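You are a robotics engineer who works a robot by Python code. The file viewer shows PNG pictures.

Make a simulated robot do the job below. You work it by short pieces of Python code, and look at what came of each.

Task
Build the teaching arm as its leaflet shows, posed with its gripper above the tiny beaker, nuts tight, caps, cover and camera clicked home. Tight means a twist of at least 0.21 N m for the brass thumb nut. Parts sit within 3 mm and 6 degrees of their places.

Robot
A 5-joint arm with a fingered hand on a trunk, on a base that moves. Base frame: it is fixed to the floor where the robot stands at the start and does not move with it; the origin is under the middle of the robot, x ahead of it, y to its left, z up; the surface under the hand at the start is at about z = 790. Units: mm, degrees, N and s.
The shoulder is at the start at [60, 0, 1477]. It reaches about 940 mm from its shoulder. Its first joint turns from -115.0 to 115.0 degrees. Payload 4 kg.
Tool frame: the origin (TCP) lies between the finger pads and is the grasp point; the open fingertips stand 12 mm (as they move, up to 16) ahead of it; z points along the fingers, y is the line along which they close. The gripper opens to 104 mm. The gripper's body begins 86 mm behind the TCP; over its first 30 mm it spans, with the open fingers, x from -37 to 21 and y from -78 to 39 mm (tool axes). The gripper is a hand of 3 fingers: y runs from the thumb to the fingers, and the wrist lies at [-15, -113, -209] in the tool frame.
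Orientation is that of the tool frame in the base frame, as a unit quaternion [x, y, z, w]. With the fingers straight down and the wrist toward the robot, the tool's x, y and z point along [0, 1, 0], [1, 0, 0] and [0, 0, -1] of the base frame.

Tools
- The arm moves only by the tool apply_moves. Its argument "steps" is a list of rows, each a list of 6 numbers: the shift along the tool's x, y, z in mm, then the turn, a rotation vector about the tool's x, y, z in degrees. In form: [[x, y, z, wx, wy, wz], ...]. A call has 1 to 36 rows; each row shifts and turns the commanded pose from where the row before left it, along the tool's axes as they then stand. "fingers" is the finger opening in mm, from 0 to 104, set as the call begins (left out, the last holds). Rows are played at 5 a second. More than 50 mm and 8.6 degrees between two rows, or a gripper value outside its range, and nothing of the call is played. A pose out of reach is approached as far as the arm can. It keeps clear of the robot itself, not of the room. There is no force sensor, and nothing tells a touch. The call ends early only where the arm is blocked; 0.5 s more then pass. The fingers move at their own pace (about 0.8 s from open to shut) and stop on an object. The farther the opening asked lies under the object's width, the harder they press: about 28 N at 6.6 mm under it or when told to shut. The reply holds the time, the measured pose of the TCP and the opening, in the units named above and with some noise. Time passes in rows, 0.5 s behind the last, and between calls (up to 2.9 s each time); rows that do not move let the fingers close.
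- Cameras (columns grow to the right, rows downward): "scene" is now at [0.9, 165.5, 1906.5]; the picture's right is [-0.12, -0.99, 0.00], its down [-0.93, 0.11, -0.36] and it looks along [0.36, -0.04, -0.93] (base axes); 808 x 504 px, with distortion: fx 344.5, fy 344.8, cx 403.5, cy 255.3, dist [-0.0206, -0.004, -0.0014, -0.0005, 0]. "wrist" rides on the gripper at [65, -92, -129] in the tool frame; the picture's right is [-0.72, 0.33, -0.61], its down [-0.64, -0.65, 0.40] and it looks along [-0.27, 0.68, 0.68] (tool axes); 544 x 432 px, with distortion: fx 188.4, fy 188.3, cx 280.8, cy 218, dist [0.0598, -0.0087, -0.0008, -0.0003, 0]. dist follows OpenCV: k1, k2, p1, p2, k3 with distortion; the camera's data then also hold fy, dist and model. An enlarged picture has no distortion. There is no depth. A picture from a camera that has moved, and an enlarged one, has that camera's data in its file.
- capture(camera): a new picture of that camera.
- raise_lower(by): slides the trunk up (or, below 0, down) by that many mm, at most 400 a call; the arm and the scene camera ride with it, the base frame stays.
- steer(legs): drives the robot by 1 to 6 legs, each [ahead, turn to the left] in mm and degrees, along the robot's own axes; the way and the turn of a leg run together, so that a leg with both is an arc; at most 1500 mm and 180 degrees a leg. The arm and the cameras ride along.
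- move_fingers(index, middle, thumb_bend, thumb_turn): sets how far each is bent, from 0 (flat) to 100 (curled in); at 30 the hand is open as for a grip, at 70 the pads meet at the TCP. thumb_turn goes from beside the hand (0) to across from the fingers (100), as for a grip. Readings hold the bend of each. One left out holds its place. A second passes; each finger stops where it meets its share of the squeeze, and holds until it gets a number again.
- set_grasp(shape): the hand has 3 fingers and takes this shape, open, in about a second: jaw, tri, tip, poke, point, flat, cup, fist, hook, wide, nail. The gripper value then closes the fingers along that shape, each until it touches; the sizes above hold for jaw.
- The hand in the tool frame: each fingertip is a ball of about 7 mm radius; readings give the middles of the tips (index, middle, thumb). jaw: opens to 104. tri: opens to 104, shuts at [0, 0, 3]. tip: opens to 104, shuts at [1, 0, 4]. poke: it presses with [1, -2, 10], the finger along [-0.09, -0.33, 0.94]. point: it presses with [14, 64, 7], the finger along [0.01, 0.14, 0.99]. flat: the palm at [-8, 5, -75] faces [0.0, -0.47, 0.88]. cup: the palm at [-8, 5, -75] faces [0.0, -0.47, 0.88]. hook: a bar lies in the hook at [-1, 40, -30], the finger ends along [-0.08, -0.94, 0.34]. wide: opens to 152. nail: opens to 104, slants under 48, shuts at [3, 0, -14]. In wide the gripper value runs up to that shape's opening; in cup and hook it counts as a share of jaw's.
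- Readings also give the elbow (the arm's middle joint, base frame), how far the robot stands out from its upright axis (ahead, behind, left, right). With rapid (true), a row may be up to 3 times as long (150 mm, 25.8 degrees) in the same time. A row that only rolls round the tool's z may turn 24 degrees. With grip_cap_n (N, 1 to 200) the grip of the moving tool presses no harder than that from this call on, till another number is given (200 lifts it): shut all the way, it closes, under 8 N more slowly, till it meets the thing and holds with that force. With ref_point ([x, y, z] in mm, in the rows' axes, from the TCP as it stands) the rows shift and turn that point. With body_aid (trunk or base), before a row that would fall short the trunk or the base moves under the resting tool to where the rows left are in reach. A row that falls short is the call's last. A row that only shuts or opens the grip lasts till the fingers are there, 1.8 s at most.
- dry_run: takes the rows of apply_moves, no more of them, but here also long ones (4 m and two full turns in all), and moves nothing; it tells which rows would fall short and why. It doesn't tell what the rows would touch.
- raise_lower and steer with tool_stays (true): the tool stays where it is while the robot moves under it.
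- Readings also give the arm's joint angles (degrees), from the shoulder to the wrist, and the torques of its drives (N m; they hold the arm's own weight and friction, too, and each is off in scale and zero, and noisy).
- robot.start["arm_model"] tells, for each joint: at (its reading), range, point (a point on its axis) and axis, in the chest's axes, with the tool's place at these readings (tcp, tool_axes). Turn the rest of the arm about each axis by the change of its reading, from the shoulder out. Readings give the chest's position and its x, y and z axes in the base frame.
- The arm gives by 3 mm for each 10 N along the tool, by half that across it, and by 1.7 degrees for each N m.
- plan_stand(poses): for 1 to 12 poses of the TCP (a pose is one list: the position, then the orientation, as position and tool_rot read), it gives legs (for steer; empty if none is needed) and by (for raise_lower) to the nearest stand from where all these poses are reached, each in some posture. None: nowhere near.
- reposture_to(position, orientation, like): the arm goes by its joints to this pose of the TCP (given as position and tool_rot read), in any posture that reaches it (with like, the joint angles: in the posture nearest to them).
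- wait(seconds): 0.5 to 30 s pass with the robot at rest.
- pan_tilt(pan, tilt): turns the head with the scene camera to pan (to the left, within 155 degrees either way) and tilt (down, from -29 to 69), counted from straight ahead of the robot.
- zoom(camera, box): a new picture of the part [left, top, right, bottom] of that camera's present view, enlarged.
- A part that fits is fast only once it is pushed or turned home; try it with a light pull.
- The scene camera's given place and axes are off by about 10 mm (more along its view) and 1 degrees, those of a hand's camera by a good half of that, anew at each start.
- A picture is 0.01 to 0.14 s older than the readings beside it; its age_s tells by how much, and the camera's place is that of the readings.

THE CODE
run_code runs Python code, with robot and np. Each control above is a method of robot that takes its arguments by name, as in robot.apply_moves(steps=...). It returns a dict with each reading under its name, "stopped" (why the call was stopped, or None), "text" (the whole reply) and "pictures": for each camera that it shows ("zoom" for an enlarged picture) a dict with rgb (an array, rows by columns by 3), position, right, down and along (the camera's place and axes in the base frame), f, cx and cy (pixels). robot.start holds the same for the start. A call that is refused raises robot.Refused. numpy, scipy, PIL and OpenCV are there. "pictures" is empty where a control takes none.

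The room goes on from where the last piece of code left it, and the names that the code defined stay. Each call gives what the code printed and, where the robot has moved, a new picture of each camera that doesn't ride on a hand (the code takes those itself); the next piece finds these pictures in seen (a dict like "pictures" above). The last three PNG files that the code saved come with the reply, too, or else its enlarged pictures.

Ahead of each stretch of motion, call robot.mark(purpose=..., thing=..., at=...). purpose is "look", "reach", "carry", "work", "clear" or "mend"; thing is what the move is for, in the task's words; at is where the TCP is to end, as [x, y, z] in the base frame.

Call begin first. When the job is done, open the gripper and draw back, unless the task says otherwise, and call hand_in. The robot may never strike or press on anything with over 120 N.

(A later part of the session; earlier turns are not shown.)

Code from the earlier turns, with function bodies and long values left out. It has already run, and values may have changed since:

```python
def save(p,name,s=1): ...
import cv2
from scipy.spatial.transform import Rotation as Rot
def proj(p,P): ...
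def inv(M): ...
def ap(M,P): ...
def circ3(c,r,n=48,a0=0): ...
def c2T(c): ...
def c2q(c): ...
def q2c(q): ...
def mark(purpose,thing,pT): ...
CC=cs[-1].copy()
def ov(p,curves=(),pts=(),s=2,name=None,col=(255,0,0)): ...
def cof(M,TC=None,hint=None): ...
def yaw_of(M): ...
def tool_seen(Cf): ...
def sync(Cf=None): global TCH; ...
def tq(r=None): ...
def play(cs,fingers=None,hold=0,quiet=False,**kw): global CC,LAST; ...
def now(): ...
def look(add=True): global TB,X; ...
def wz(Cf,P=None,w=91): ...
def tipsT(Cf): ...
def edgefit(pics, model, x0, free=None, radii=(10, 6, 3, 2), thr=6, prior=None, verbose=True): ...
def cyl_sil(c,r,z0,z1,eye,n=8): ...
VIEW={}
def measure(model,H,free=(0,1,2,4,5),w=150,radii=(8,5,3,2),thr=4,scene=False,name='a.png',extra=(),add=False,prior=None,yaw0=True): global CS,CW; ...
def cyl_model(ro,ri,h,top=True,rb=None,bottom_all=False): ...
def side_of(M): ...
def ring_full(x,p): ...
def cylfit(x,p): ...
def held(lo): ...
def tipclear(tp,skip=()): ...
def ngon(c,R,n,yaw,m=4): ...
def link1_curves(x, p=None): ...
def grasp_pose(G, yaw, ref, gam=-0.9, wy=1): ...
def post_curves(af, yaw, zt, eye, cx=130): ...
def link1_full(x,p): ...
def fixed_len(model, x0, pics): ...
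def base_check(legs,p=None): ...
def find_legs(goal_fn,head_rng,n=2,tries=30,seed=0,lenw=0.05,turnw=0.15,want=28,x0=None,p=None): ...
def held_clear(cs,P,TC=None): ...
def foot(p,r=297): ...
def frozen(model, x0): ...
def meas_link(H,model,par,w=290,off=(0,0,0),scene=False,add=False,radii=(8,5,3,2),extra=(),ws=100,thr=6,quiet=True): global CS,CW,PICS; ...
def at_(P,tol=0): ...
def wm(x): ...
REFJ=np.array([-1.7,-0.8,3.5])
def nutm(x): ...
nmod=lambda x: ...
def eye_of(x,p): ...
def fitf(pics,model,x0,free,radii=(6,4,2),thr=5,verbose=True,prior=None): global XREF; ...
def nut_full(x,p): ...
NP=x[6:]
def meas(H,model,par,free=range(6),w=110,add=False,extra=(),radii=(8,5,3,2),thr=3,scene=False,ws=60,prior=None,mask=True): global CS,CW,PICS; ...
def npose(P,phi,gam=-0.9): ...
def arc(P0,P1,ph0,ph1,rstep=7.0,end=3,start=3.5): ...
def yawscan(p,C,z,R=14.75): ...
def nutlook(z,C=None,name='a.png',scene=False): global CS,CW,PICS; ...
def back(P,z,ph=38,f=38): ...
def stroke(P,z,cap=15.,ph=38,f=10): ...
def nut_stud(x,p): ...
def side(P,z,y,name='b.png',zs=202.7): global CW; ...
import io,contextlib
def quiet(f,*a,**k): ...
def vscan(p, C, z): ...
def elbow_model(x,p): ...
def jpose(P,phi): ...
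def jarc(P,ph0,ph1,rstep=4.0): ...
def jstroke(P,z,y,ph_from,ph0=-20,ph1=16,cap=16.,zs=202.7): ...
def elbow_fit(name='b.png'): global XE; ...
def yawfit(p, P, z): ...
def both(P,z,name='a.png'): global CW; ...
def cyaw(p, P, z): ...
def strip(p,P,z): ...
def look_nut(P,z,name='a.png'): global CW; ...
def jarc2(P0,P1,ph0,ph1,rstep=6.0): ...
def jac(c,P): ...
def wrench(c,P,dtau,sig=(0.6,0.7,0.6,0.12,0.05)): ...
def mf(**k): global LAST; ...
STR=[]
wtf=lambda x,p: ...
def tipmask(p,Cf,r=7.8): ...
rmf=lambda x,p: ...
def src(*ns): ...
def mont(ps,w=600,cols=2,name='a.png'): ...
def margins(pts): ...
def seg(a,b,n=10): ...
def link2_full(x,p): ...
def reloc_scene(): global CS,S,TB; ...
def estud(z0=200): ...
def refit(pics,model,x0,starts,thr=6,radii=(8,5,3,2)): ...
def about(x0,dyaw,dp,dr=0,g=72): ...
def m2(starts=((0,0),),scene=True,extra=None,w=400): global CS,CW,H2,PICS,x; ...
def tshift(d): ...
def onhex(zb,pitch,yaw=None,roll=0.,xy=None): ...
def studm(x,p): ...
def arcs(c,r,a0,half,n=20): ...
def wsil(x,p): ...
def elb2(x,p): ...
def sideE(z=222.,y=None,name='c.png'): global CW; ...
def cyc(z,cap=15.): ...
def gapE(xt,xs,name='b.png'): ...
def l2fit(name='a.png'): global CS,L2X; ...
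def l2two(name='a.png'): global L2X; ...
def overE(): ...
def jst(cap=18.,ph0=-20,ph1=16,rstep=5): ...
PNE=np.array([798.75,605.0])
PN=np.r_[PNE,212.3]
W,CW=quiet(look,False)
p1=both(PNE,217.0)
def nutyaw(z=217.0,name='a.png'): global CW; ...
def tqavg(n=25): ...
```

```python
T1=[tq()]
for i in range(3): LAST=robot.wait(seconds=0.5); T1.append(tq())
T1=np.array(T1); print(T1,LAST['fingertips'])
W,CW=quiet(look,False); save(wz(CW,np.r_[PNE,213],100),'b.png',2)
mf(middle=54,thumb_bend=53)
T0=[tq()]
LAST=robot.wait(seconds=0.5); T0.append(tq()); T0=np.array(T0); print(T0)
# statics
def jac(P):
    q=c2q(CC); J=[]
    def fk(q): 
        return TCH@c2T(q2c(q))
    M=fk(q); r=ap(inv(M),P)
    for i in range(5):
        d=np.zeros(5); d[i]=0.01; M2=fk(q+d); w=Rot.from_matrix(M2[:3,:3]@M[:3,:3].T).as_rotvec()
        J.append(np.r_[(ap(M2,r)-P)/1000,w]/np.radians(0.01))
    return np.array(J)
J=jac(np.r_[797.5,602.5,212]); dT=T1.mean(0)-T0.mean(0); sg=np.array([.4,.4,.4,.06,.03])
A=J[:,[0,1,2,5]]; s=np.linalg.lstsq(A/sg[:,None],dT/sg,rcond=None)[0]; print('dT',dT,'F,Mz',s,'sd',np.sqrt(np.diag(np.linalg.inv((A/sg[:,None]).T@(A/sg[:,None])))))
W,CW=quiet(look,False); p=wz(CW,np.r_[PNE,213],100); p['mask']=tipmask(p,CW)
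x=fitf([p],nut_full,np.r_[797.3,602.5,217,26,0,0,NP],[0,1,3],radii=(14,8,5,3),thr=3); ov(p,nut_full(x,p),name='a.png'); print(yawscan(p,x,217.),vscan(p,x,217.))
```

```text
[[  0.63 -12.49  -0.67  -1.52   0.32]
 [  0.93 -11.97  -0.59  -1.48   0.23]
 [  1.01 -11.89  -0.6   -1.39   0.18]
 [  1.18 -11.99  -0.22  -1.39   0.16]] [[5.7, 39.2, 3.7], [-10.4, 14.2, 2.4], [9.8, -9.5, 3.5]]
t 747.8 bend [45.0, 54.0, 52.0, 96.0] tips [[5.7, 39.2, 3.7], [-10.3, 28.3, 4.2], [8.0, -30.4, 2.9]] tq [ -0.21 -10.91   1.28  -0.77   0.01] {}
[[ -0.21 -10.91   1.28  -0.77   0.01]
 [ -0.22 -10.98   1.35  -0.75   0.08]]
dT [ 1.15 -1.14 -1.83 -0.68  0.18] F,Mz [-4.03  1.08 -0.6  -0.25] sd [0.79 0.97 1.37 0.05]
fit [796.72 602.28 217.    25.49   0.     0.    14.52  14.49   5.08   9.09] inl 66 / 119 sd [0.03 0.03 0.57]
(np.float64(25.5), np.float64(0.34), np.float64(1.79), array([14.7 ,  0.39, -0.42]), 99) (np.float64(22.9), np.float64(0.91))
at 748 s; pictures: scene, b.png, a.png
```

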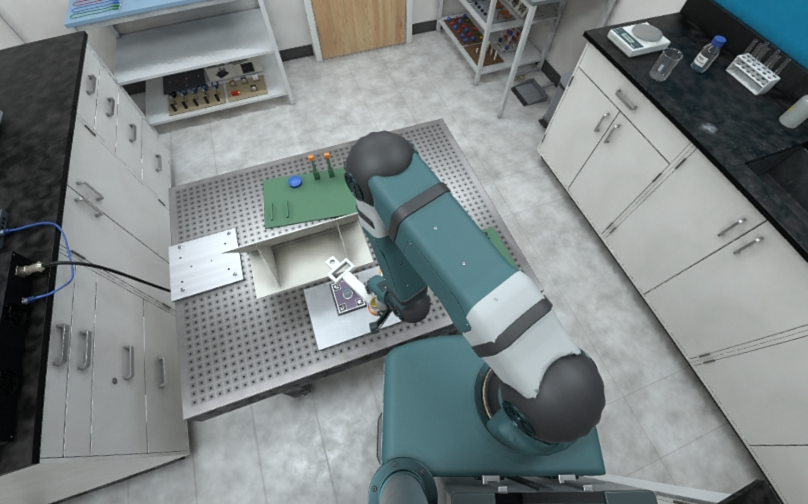

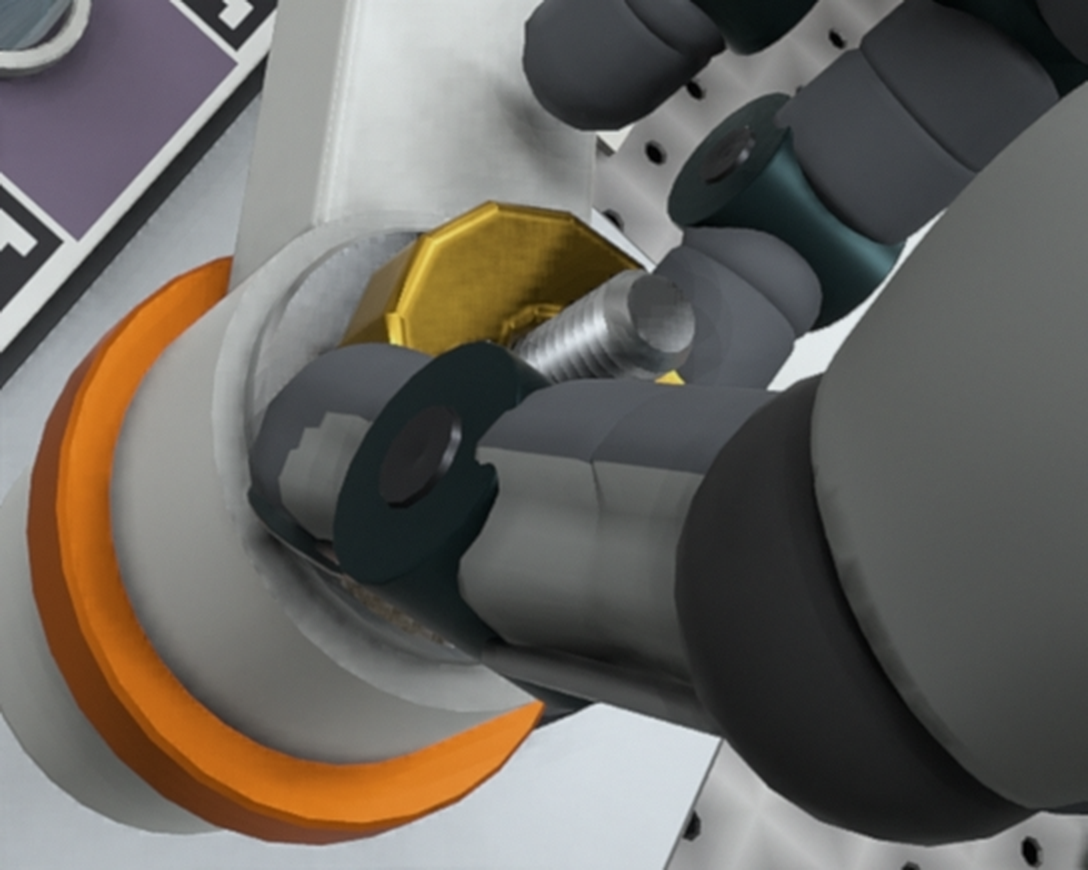

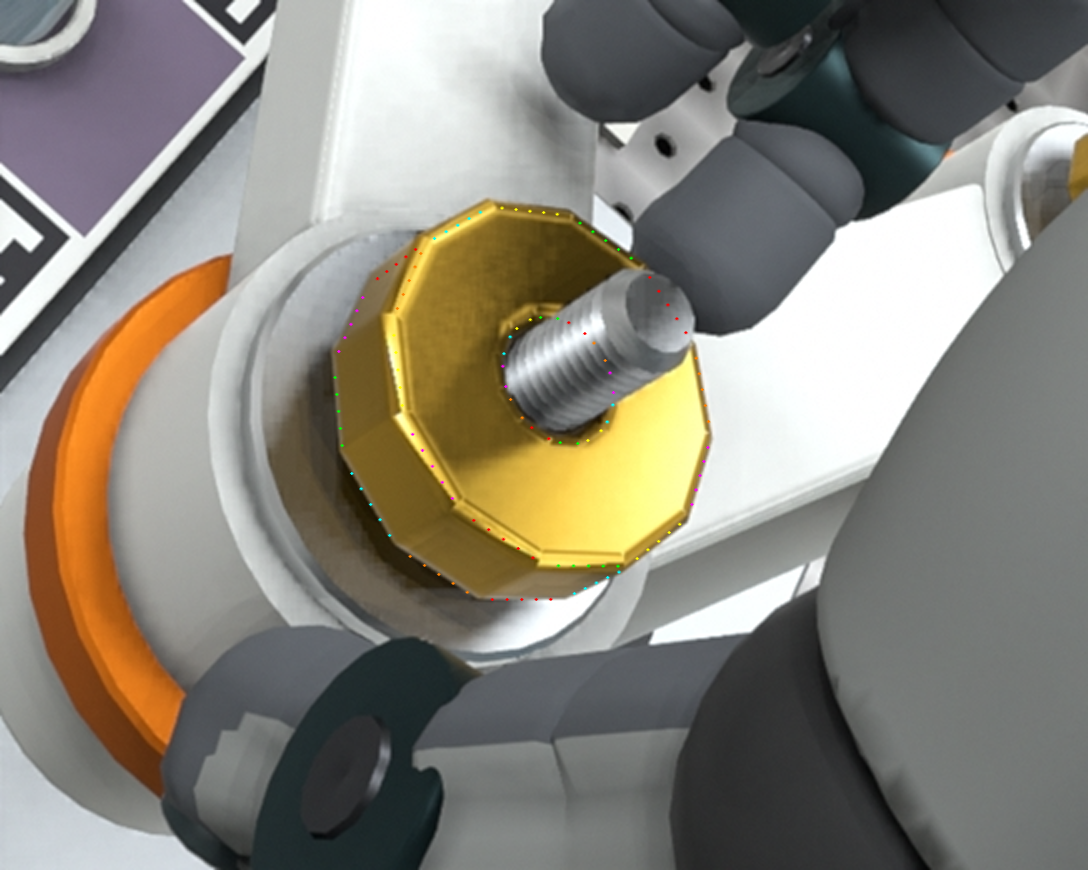

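```python
PNE=np.array([796.8,602.3]); PN=np.r_[PNE,211.4]
play([CC],fingers=42,hold=1,quiet=True)
play(jarc(PN,7,-12,rstep=7),hold=1)
xs,xt=sideE(217.0); overE(); print(tipsT(CW))
```

```text
t 750.6 rows 7 gap 41.8 dq [-0.73 -2.25  1.92  1.03  0.78] tq [ -0.13 -11.22   1.35  -0.68   0.17] tips [[5.6, 27.0, 4.0], [-10.9, 28.4, 3.6], [0.3, -29.0, 2.6]]
stud [796.39 602.18 230.1 ] nut z 216.68 yaw 20.8 over 13.42 (np.float64(23.6), np.float64(0.92)) ref [798.24 600.9  210.81] tips [800.35 598.69 210.71]
over 13.33 [796.85 602.09 230.43] [217.1   22.17]
[[778.97 580.43 209.67]
 [768.51 592.74 213.34]
 [821.74 616.94 211.76]]
at 751 s; pictures: scene, c.png
```

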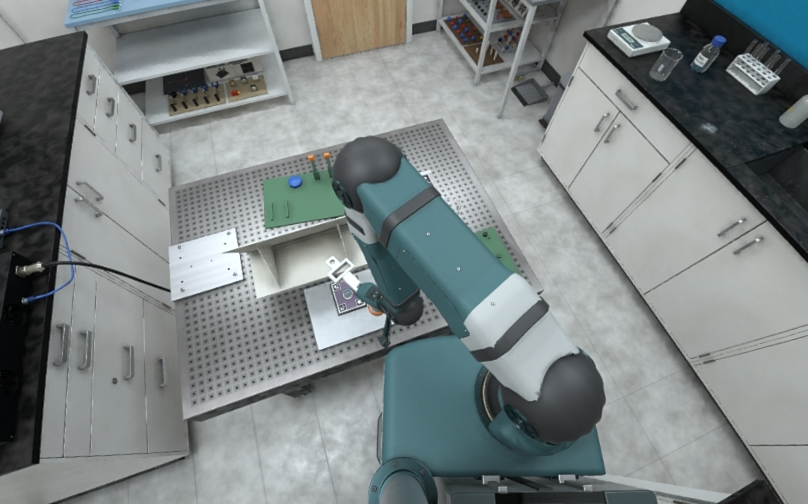

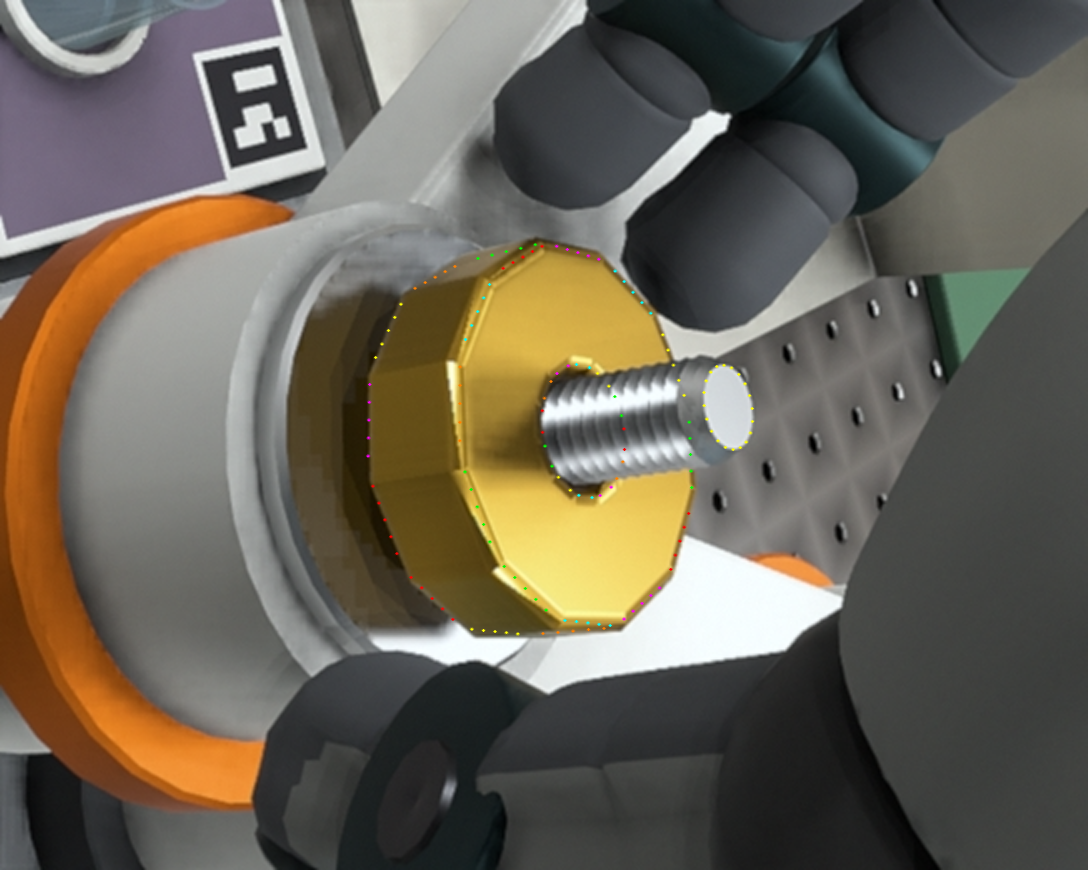

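```python
PN=np.r_[796.7,602.1,211.3]
play([CC,cof(jpose(PN,-12))],fingers=16,hold=2,grip_cap_n=22.); h0=yaw_of(now())
play(jarc(PN,-12,8,rstep=4),hold=1); print('hand turned %.1f'%((h0-yaw_of(now()))%360))
W,CW=quiet(look,False); p=wz(CW,np.r_[PNE,213],100); save(p,'b.png',2)
play([CC],fingers=42,hold=2)
W,CW=quiet(look,False); p=wz(CW,np.r_[PNE,213],100); p['mask']=tipmask(p,CW)
x=fitf([p],nut_full,np.r_[797.,602.5,217,vscan(p,np.r_[797.,602.5],217.)[0],0,0,NP],[0,1,3],radii=(14,8,5,3),thr=3); ov(p,nut_full(x,p),name='a.png'); print(yawscan(p,x,217.),vscan(p,x,217.))
```

```text
t 752.1 rows 3 gap 15.1 dq [-0.94 -2.35  2.35  0.89  1.18] tq [  3.17 -12.04  -2.01  -1.94  -0.29] tips [[5.9, 9.2, 1.3], [-11.1, 13.2, 3.2], [3.1, -13.9, 2.1]]
t 754.8 rows 11 gap 16.0 dq [-0.69 -2.21  2.05  0.68  0.42] tq [ -1.67 -10.77   0.47  -0.67   0.18] tips [[5.9, 14.0, 3.8], [-11.1, 13.2, 3.2], [-0.1, -19.2, 2.8]]
hand turned 28.6
t 756.2 rows 2 gap 41.6 dq [-0.69 -2.11  1.95  0.78  0.42] tq [ -0.09 -11.25   1.15  -0.75   0.09] tips [[6.5, 28.2, 3.5], [-10.6, 27.9, 3.5], [-0.2, -29.0, 3.0]]
fit [797.07 602.4  217.    23.84   0.     0.    14.52  14.49   5.08   9.09] inl 72 / 119 sd [0.02 0.03 0.48]
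(np.float64(22.5), np.float64(0.26), np.float64(1.82), array([14.73,  0.29, -0.28]), 101) (np.float64(20.8), np.float64(0.91))
at 756 s; pictures: scene, b.png, a.png
```

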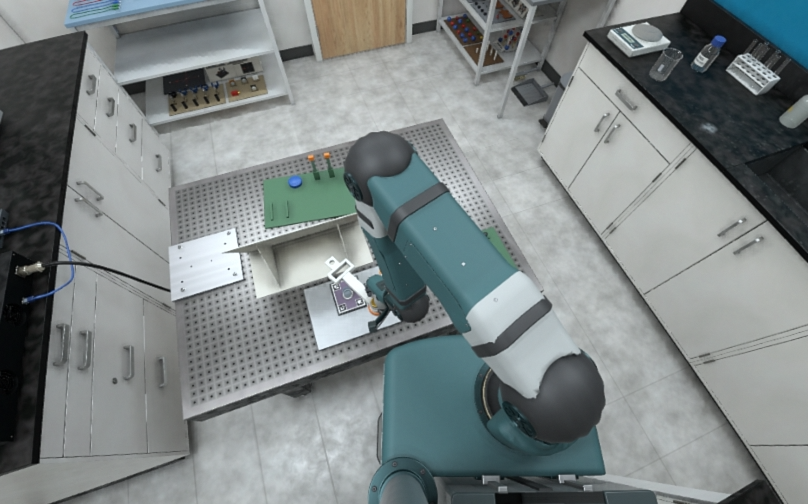

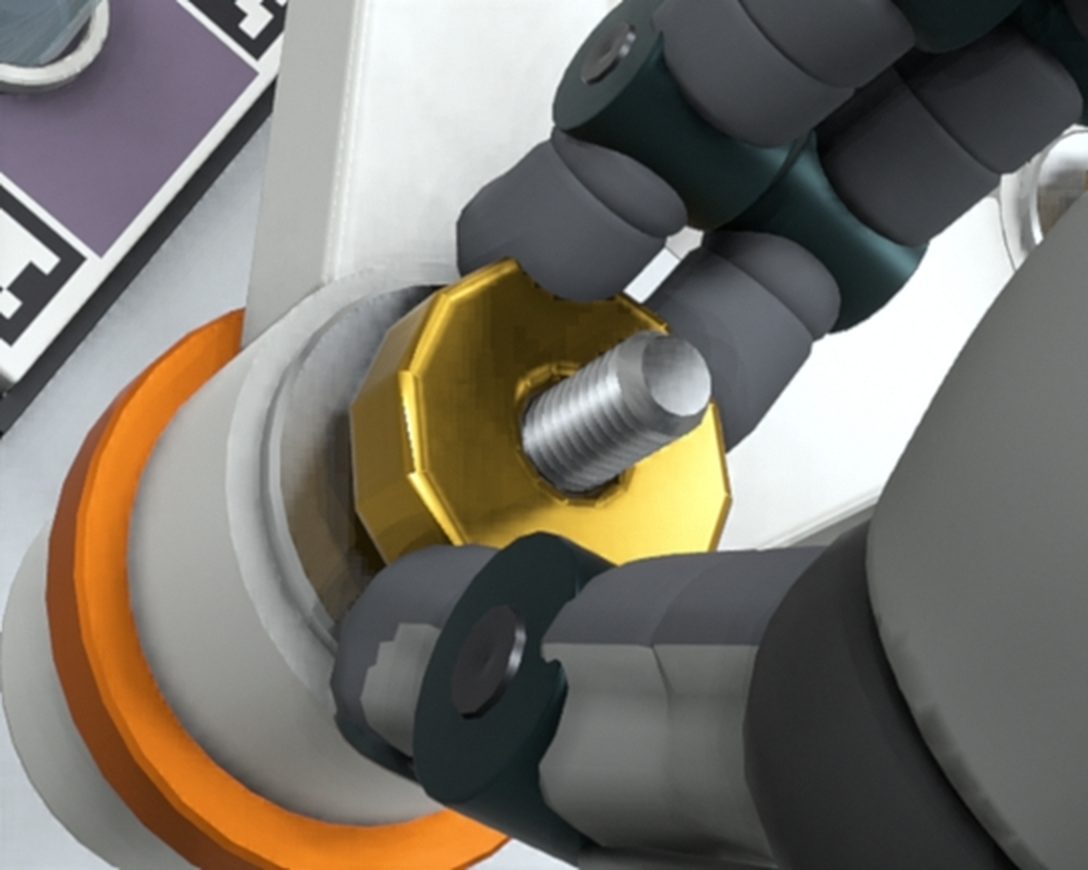

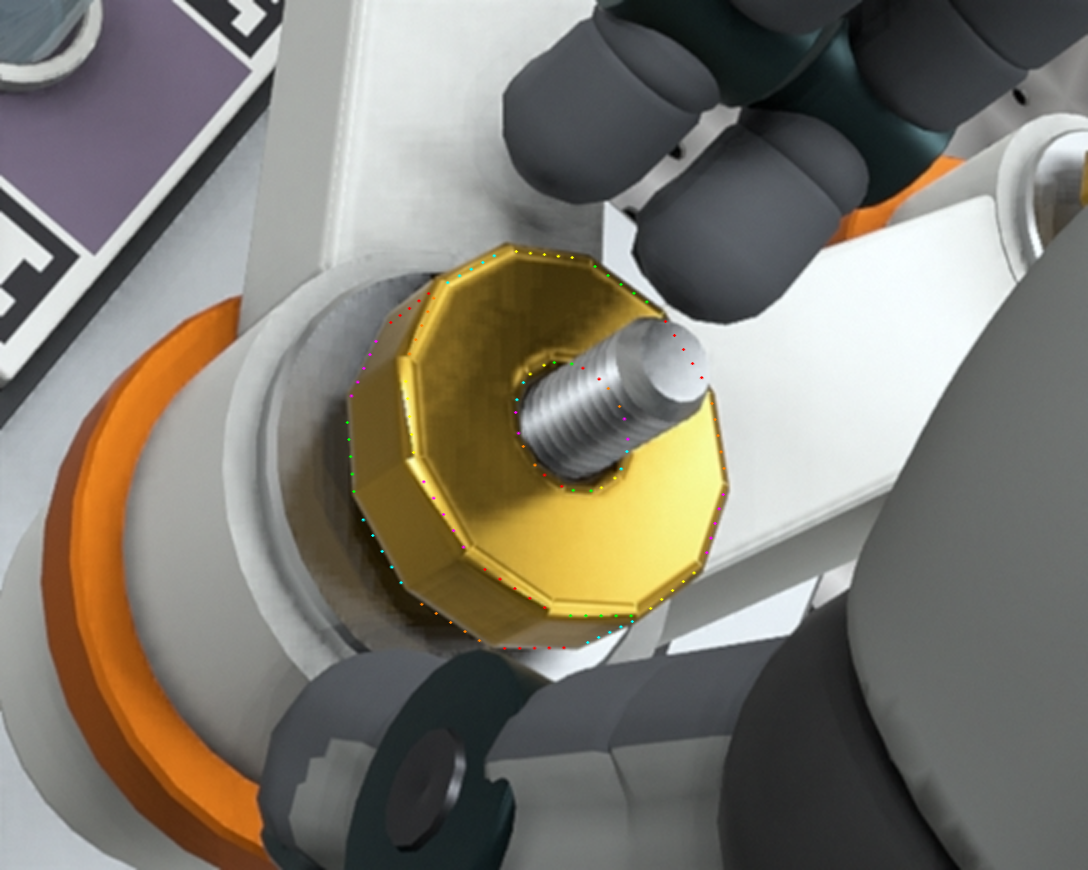

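```python
J=jac(np.r_[797.,602.4,212]); dT=np.array([-1.67,-10.77,0.47,-0.67,0.18])-np.array([-0.15,-11.05,1.25,-0.75,0.07]); sg=np.array([.4,.4,.4,.07,.05])
A=J[:,[0,1,2,5]]; s=np.linalg.lstsq(A/sg[:,None],dT/sg,rcond=None)[0]; print('F,Mz',s,'sd',np.sqrt(np.diag(np.linalg.inv((A/sg[:,None]).T@(A/sg[:,None])))))
print(J.round(3))
def over2(p,c):
    xt=edgefit([p],lambda x: [circ3(x[:3],3.0,20)],np.r_[c,230.3],free=[0,1],radii=(12,8,5,3),thr=2,verbose=False)
    x=fitf([p],nut_full,np.r_[xt[:2],217,22,0,0,NP],[2,3],radii=(8,5,3),thr=3,verbose=False); return xt[:2],230.3-x[2],x[3]
print(over2(p,[797.,602.4]))
l2fit()
```

```text
F,Mz [-0.28 -4.37 -3.18  0.02] sd [0.79 0.97 1.4  0.07]
[[-0.13  0.35 -0.   -0.    0.   -1.  ]
 [ 0.47  0.14 -0.38  0.29 -0.96 -0.  ]
 [ 0.53  0.16 -0.04  0.29 -0.96 -0.  ]
 [ 0.2   0.06 -0.12  0.29 -0.96 -0.  ]
 [-0.01 -0.04  0.01 -0.6  -0.18 -0.78]]
(array([796.75, 602.36]), np.float64(13.771236047983962), np.float64(23.33574628045358))
link2 yaw -153.51 droop -0.25
at 756 s; pictures: a.png
```

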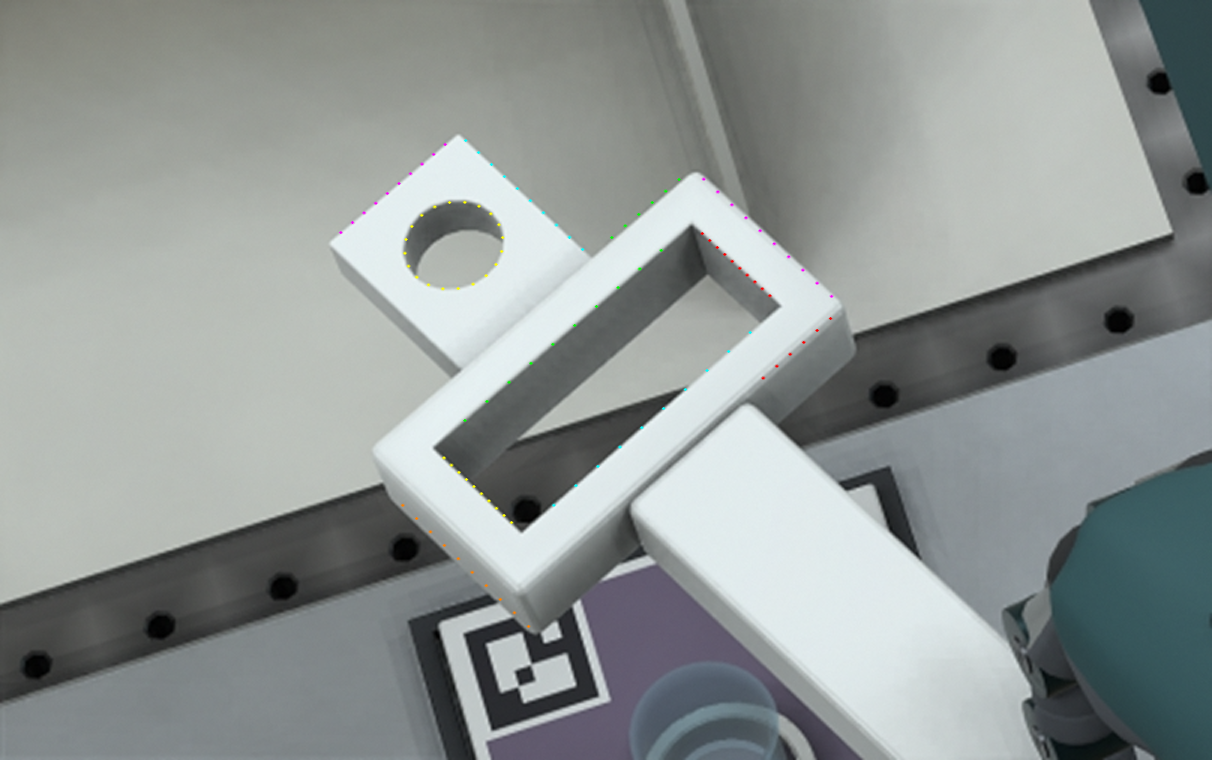

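```python
pA=VIEW['nutside'][-1]
PN=np.r_[796.7,602.1,211.4]
play(jarc(PN,8,-12,rstep=7),hold=1)
xs,xt=sideE(217.0); overE(); pB=VIEW['nutside'][-1]
def prof(p):
    xt=edgefit([p],lambda x: [circ3(x[:3],3.0,20)],np.r_[796.85,602.2,230.3],free=[1,2],radii=(12,8,5,3,2),thr=3,verbose=False)
    eye=np.array(p['position'])-xt; a0=np.arctan2(eye[1],eye[0]); zz=np.arange(-26,2,0.02); out=[]
    im=p['rgb'].astype(np.float32)
    for r,da in ((3.95,0.25),(14.3,0.1)):
        aa=a0+np.linspace(-da,da,15); P=np.stack([xt[0]+r*np.cos(aa)[:,None]+0*zz,xt[1]+r*np.sin(aa)[:,None]+0*zz,xt[2]+0*aa[:,None]+zz],-1)
        U=proj(p,P.reshape(-1,3)).reshape(15,-1,2).astype(np.float32); out.append(cv2.remap(im,U[...,0],U[...,1],cv2.INTER_CUBIC))
    return zz,out
zz,A_=prof(pA); _,B_=prof(pB)
ims=[cv2.resize(np.clip(v,0,255).astype(np.uint8),(1400,90),interpolation=cv2.INTER_AREA if 0 else cv2.INTER_LINEAR) for v in (A_[0],B_[0])]
save(np.vstack(ims),'b.png')
a=A_[0].mean(0); b=B_[0].mean(0)
def shift_(lo,hi):
    m=(zz>lo)&(zz<hi); ga=np.gradient(cv2.GaussianBlur(a,(1,0),sigmaX=0.1,sigmaY=4),axis=0); gb=np.gradient(cv2.GaussianBlur(b,(1,0),sigmaX=0.1,sigmaY=4),axis=0)
    sc=[(ga[m]*np.roll(gb,-k,0)[m]).sum() for k in range(-20,21)]; return (np.argmax(sc)-20)*0.02
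print('threads',shift_(-11,-3),'hole edge',shift_(-15.5,-12.3),'rim',shift_(-22,-16))
```

```text
t 757.9 rows 7 gap 41.6 dq [-0.74 -2.03  1.95  0.58  0.98] tq [ -0.52 -10.67   0.83  -0.79   0.06] tips [[6.5, 28.2, 3.5], [-10.6, 27.9, 3.5], [-0.2, -29.0, 3.0]]
stud [796.67 602.5  230.06] nut z 216.62 yaw 16.4 over 13.44 (np.float64(21.2), np.float64(0.93)) ref [798.62 600.55 210.67] tips [800.35 597.81 210.58]
over 13.44 [796.85 602.47 230.19] [216.75  16.97]
threads 0.0 hole edge -0.04 rim -0.1
at 758 s; pictures: scene, c.png, b.png
```

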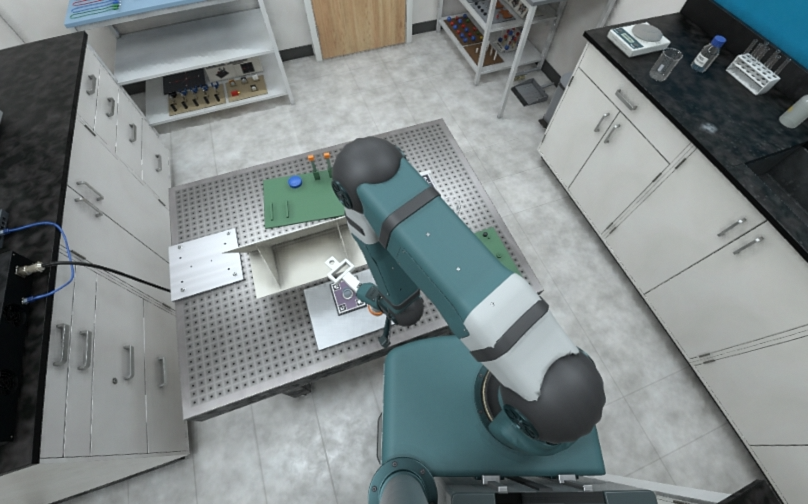

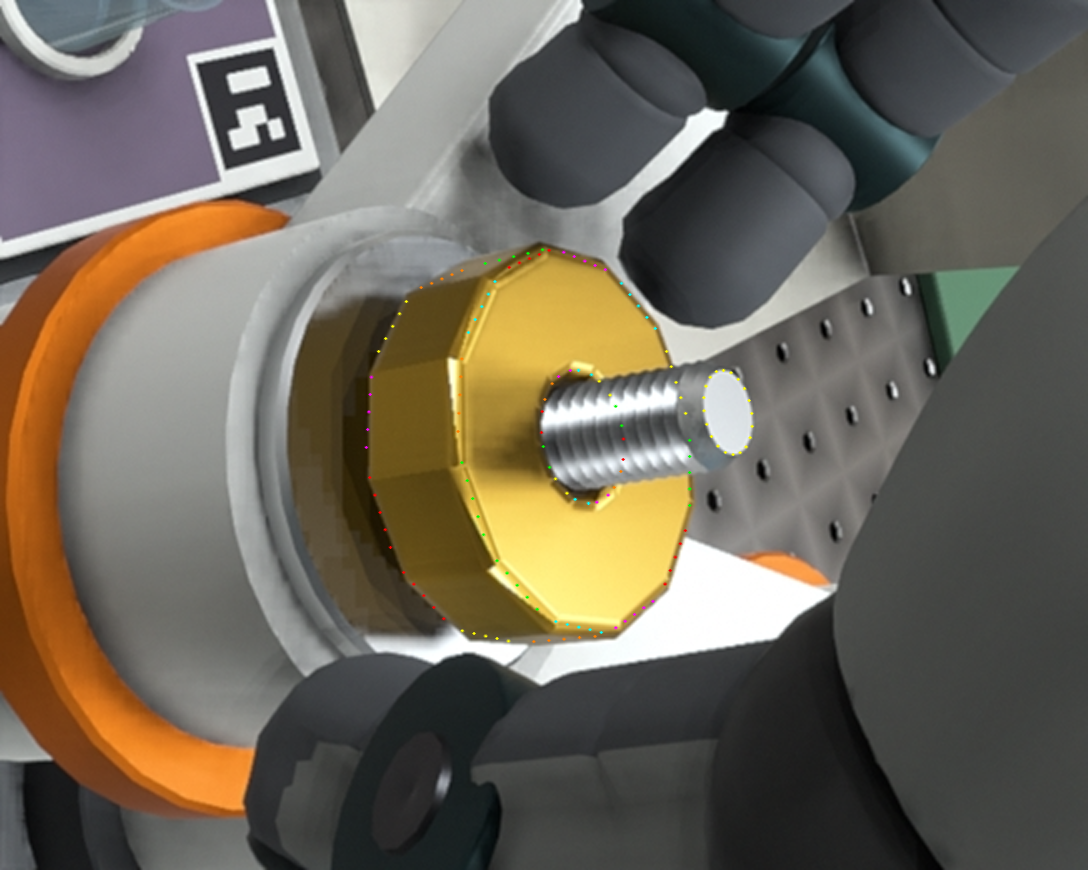

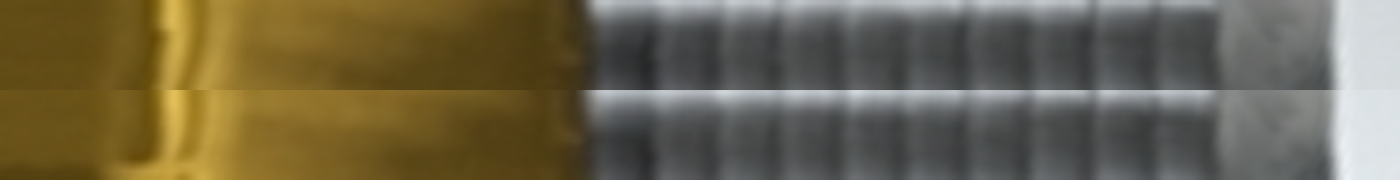

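```python
PN=np.r_[796.8,602.4,212.3]
def ny(name):
    global CW
    W,CW=quiet(look,False); p=wz(CW,np.r_[PNE,213],100); p['mask']=tipmask(p,CW)
    x=fitf([p],nut_full,np.r_[796.9,602.4,217,vscan(p,np.r_[796.9,602.4],217.)[0],0,0,NP],[0,1],radii=(14,8,5,3),thr=3,verbose=False)
    v=vscan(p,x,217.); r=yawscan(p,x,217.); ov(p,[],name=name); print('nut',x[:2],'edges',float(v[0]),float(v[1]),'outline',float(r[0]),float(r[1]),'hand %.1f'%yaw_of(tool_seen(CW))); return p
play(jarc(PN,-12,-5,rstep=7),quiet=True)
play([CC],fingers=18,hold=2,grip_cap_n=20.); pa=ny('a.png')
play(jarc(PN,-5,6,rstep=3.5),hold=0); pb=ny('b.png')
dT=tq()-np.array([-0.2,-11.0,1.2,-0.75,0.07]); s=np.linalg.lstsq(A/sg[:,None],dT/sg,rcond=None)[0]; print('F,Mz',s)
```

```text
t 760.2 rows 2 gap 23.7 dq [-0.82 -1.96  2.16  0.18  0.8 ] tq [  0.64 -12.5   -0.24  -1.31   0.04] tips [[5.7, 18.4, 3.2], [-10.4, 18.0, 2.6], [0.1, -18.2, 2.8]]
nut [796.53 602.25] edges 21.9 0.91 outline 21.5 0.72 hand 205.7
t 761.8 rows 7 gap 22.3 dq [-1.08 -2.04  2.1   0.65  0.69] tq [  3.96 -12.72  -1.68  -1.98   0.09] tips [[7.2, 17.0, 3.2], [-10.4, 18.0, 2.6], [-4.7, -18.2, 1.7]]
nut [796.47 601.83] edges 15.8 0.62 outline 20.0 1.55 hand 190.0
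F,Mz [-8.39  7.73 -0.42 -0.34]
at 762 s; pictures: scene, a.png, b.png
```

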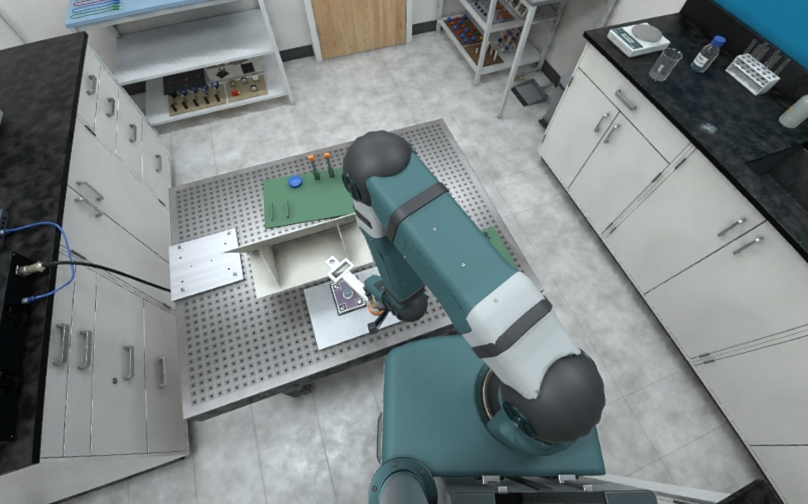

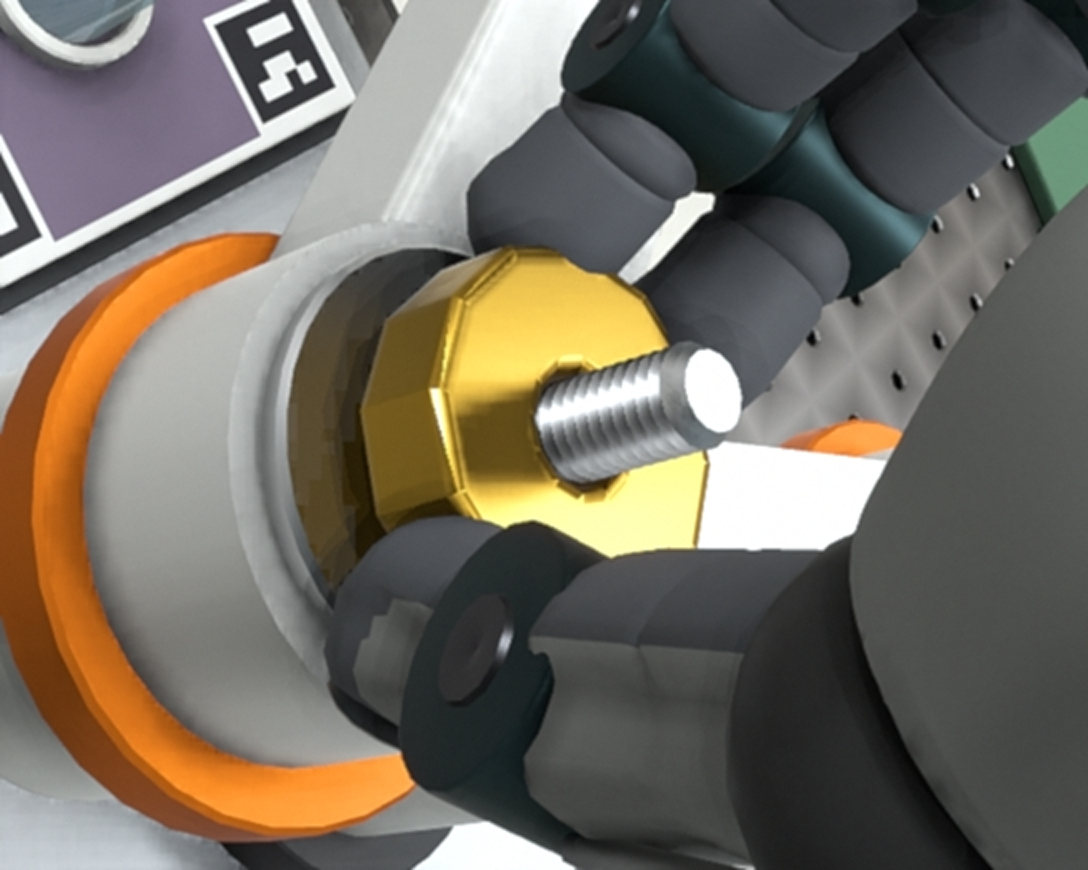

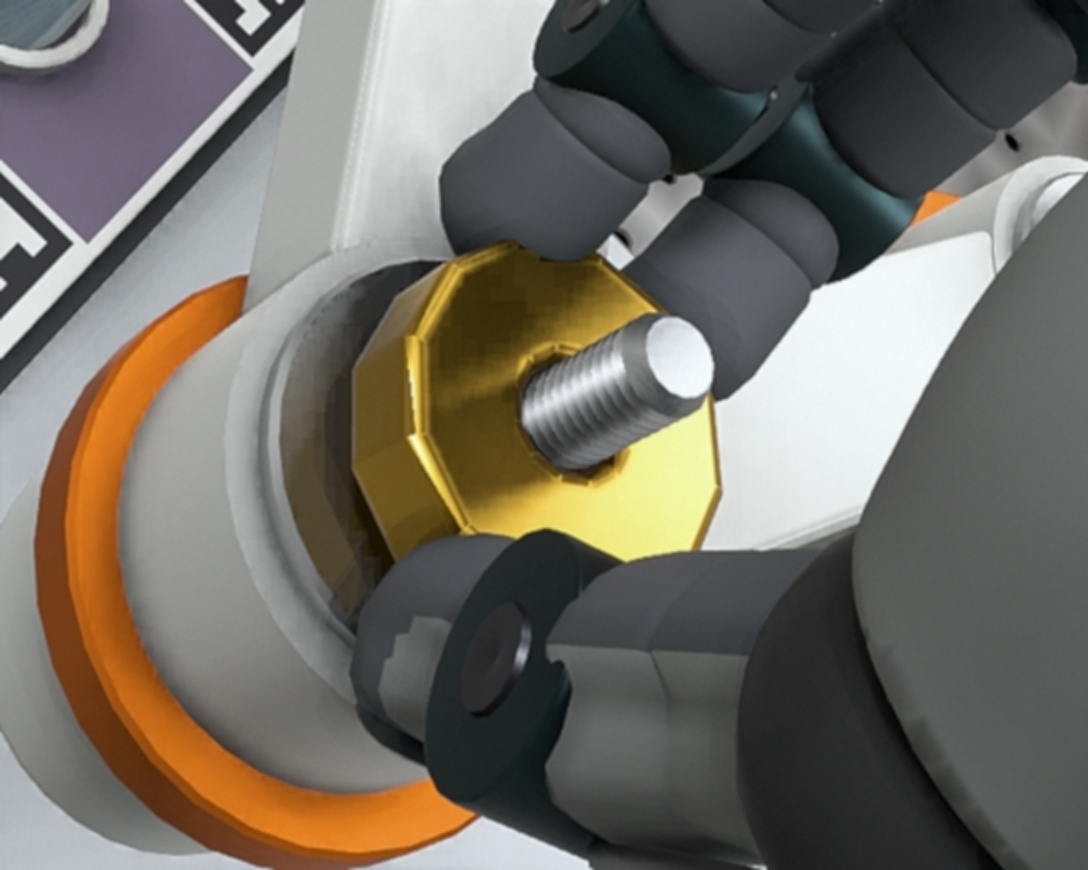

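```python
d=np.array([np.cos(np.radians(59)),np.sin(np.radians(59)),0])
mark('work','upper arm link',ap(now(),REFJ)+5*d)
play(jarc2(PN,PN+5.2*d,6,5,rstep=2)[[0,-1]] if 0 else np.array([CC,cof(jpose(PN+2.6*d,5.5)),cof(jpose(PN+5.2*d,5))]),hold=1)
W,CW=quiet(look,False); p=wz(CW,np.r_[PNE+3*d[:2],213],100); p['mask']=tipmask(p,CW)
xt=edgefit([p],lambda x: [circ3(x[:3],3.0,20)],np.r_[PNE+3*d[:2],230.3],free=[0,1],radii=(25,12,8,5,3),thr=2); ov(p,[circ3(xt[:3],3.0,20)],name='a.png')
print('link1 yaw',np.degrees(np.arctan2(xt[1]-670.4,xt[0]-686.25)))
```

```text
t 762.8 rows 3 gap 21.9 dq [-0.9  -1.97  2.01  0.25  1.1 ] tq [  3.47 -11.26   0.14  -1.19  -0.05] tips [[6.3, 18.9, 3.8], [-10.8, 14.7, 2.9], [1.4, -17.1, 2.6]]
fit [798.35 604.87 230.3 ] inl 0 / 20 sd None
link1 yaw -30.309677932664805
at 763 s; pictures: scene, a.png
```

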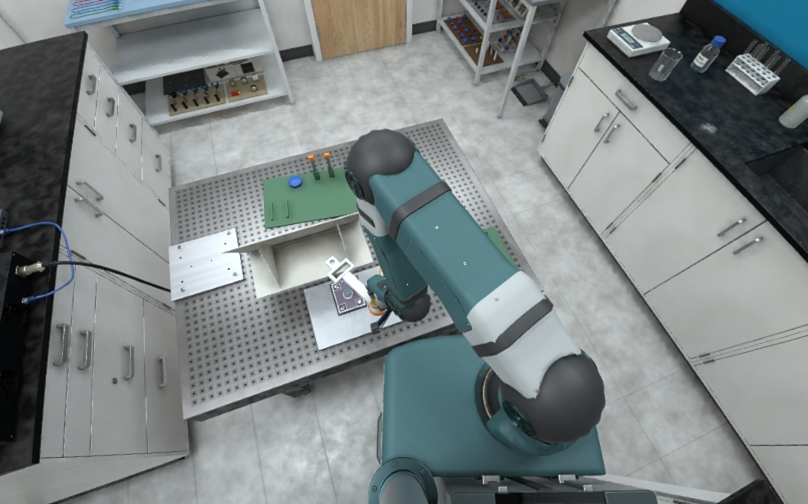

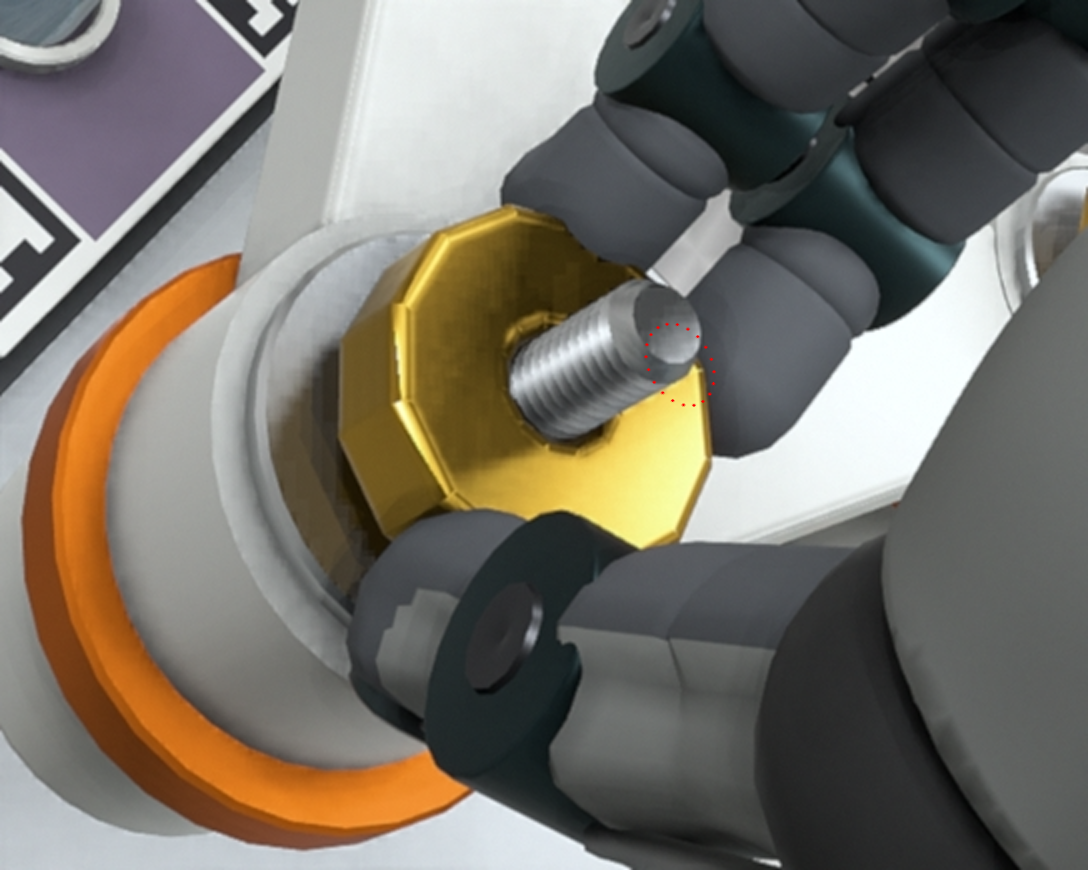

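```python
def stud_now(g=None,name='a.png'):
    global CW
    W,CW=quiet(look,False); g=PNE if g is None else g; p=wz(CW,np.r_[g[:2],213],100); p['mask']=tipmask(p,CW)
    def m(x,p):
        eye=np.array(p['position']); a=np.arctan2(eye[1]-x[1],eye[0]-x[0])
        return [arcs([x[0],x[1],201.5],20.9,a-0.5,45,30),arcs([x[0],x[1],172.8],25.0,a-0.3,50,30)]+cyl_sil(x[:2],3.95,220,227,eye,12)
    best=None
    for k in (-3,-1.5,0,1.5,3):
        b=io.StringIO()
        with contextlib.redirect_stdout(b): x=edgefit([p],m,np.r_[g[:2]+k*d[:2]],radii=(12,8,5,3,2),thr=3)
        n=int(b.getvalue().split('inl')[1].split('/')[0])
        if best is None or n>best[0]: best=(n,x)
    x=best[1]; ov(p,m(x,p),name=name); print(best,'link1 yaw %.2f'%np.degrees(np.arctan2(x[1]-670.4,x[0]-686.25))); return x
x=stud_now(name='b.png')
d2=np.array([np.cos(np.radians(5)),np.sin(np.radians(5)),0]); P2=PN+5.2*d+4*d2
play(np.array([CC,cof(jpose(P2-2*d2,5)),cof(jpose(P2,5))]),hold=1)
x=stud_now()
```

```text
(48, array([797.32, 602.12])) link1 yaw -31.58
t 763.8 rows 3 gap 22.5 dq [-0.76 -1.88  1.79  0.17  0.8 ] tq [-0.33 -9.83  3.4   0.08 -0.01] tips [[6.1, 21.7, 3.9], [-11.3, 16.5, 2.9], [1.1, -16.2, 1.8]]
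(50, array([798.05, 603.01])) link1 yaw -31.08
at 764 s; pictures: scene, b.png, a.png
```

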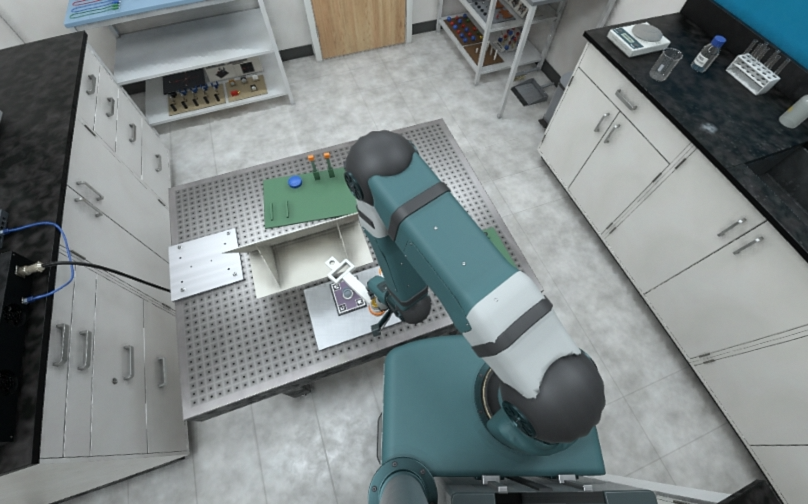

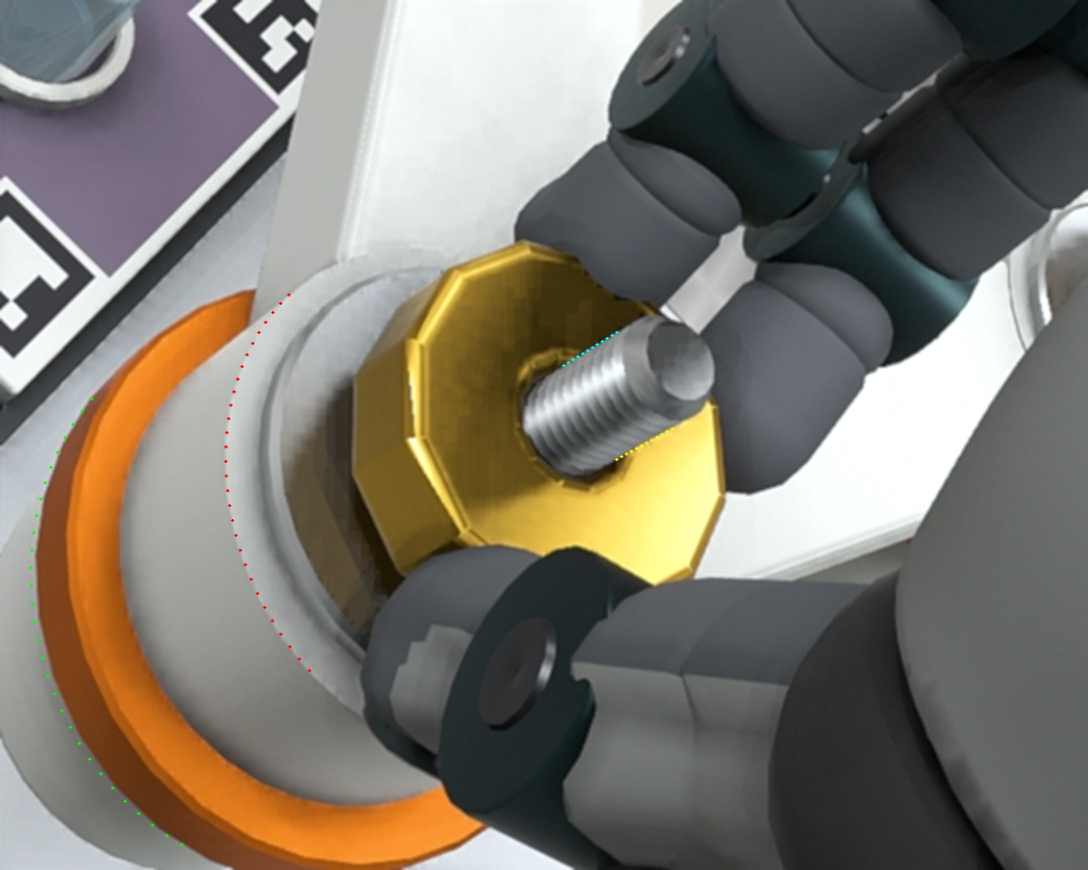

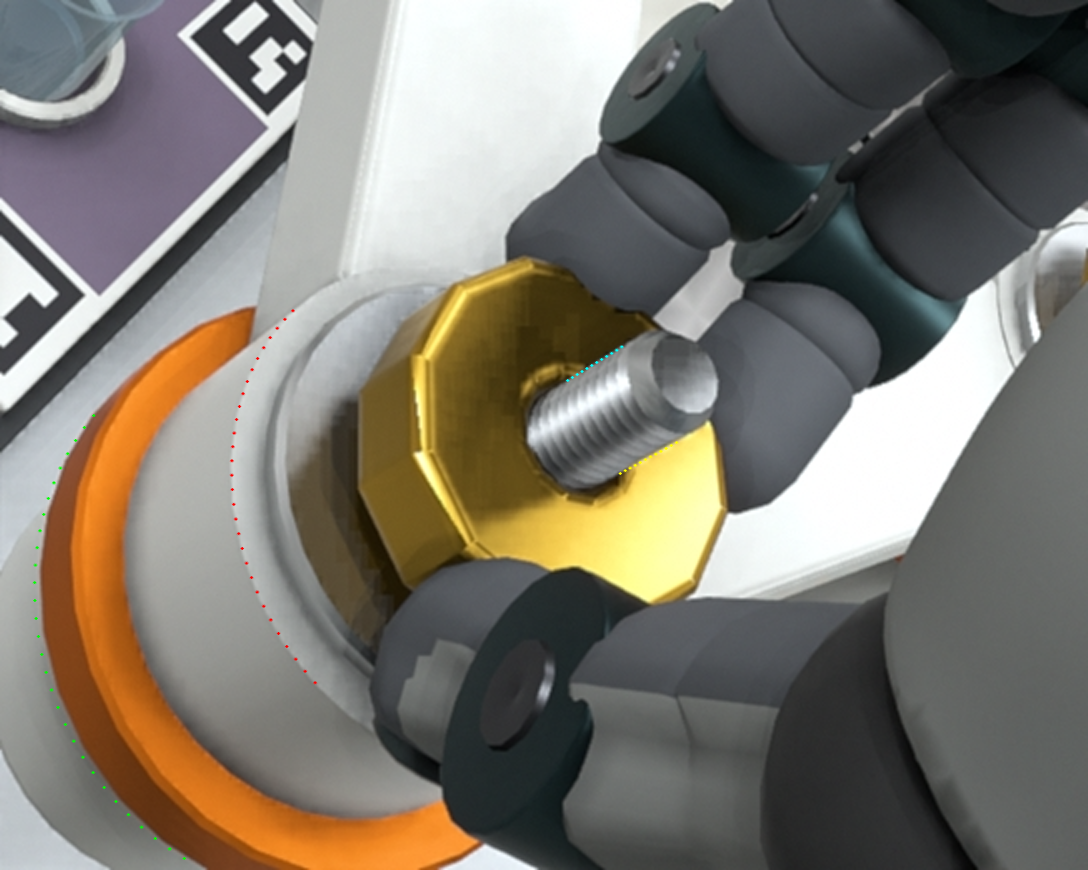

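```python
d3=np.array([np.cos(np.radians(48)),np.sin(np.radians(48)),0]); P3=P2+3.0*d3
play(np.array([CC,cof(jpose(P3-1.5*d3,5)),cof(jpose(P3,5))]),hold=1)
x=stud_now(g=x+1.5*d[:2])
```

```text
t 764.5 rows 3 gap 23.3 dq [-0.61 -2.02  1.53  0.47  0.8 ] tq [-0.87 -8.37  5.95  0.89 -0.1 ] tips [[6.7, 22.0, 3.6], [-10.8, 17.3, 2.2], [0.3, -14.1, 2.0]]
(50, array([798.68, 604.27])) link1 yaw -30.46
at 765 s; pictures: scene, a.png
```

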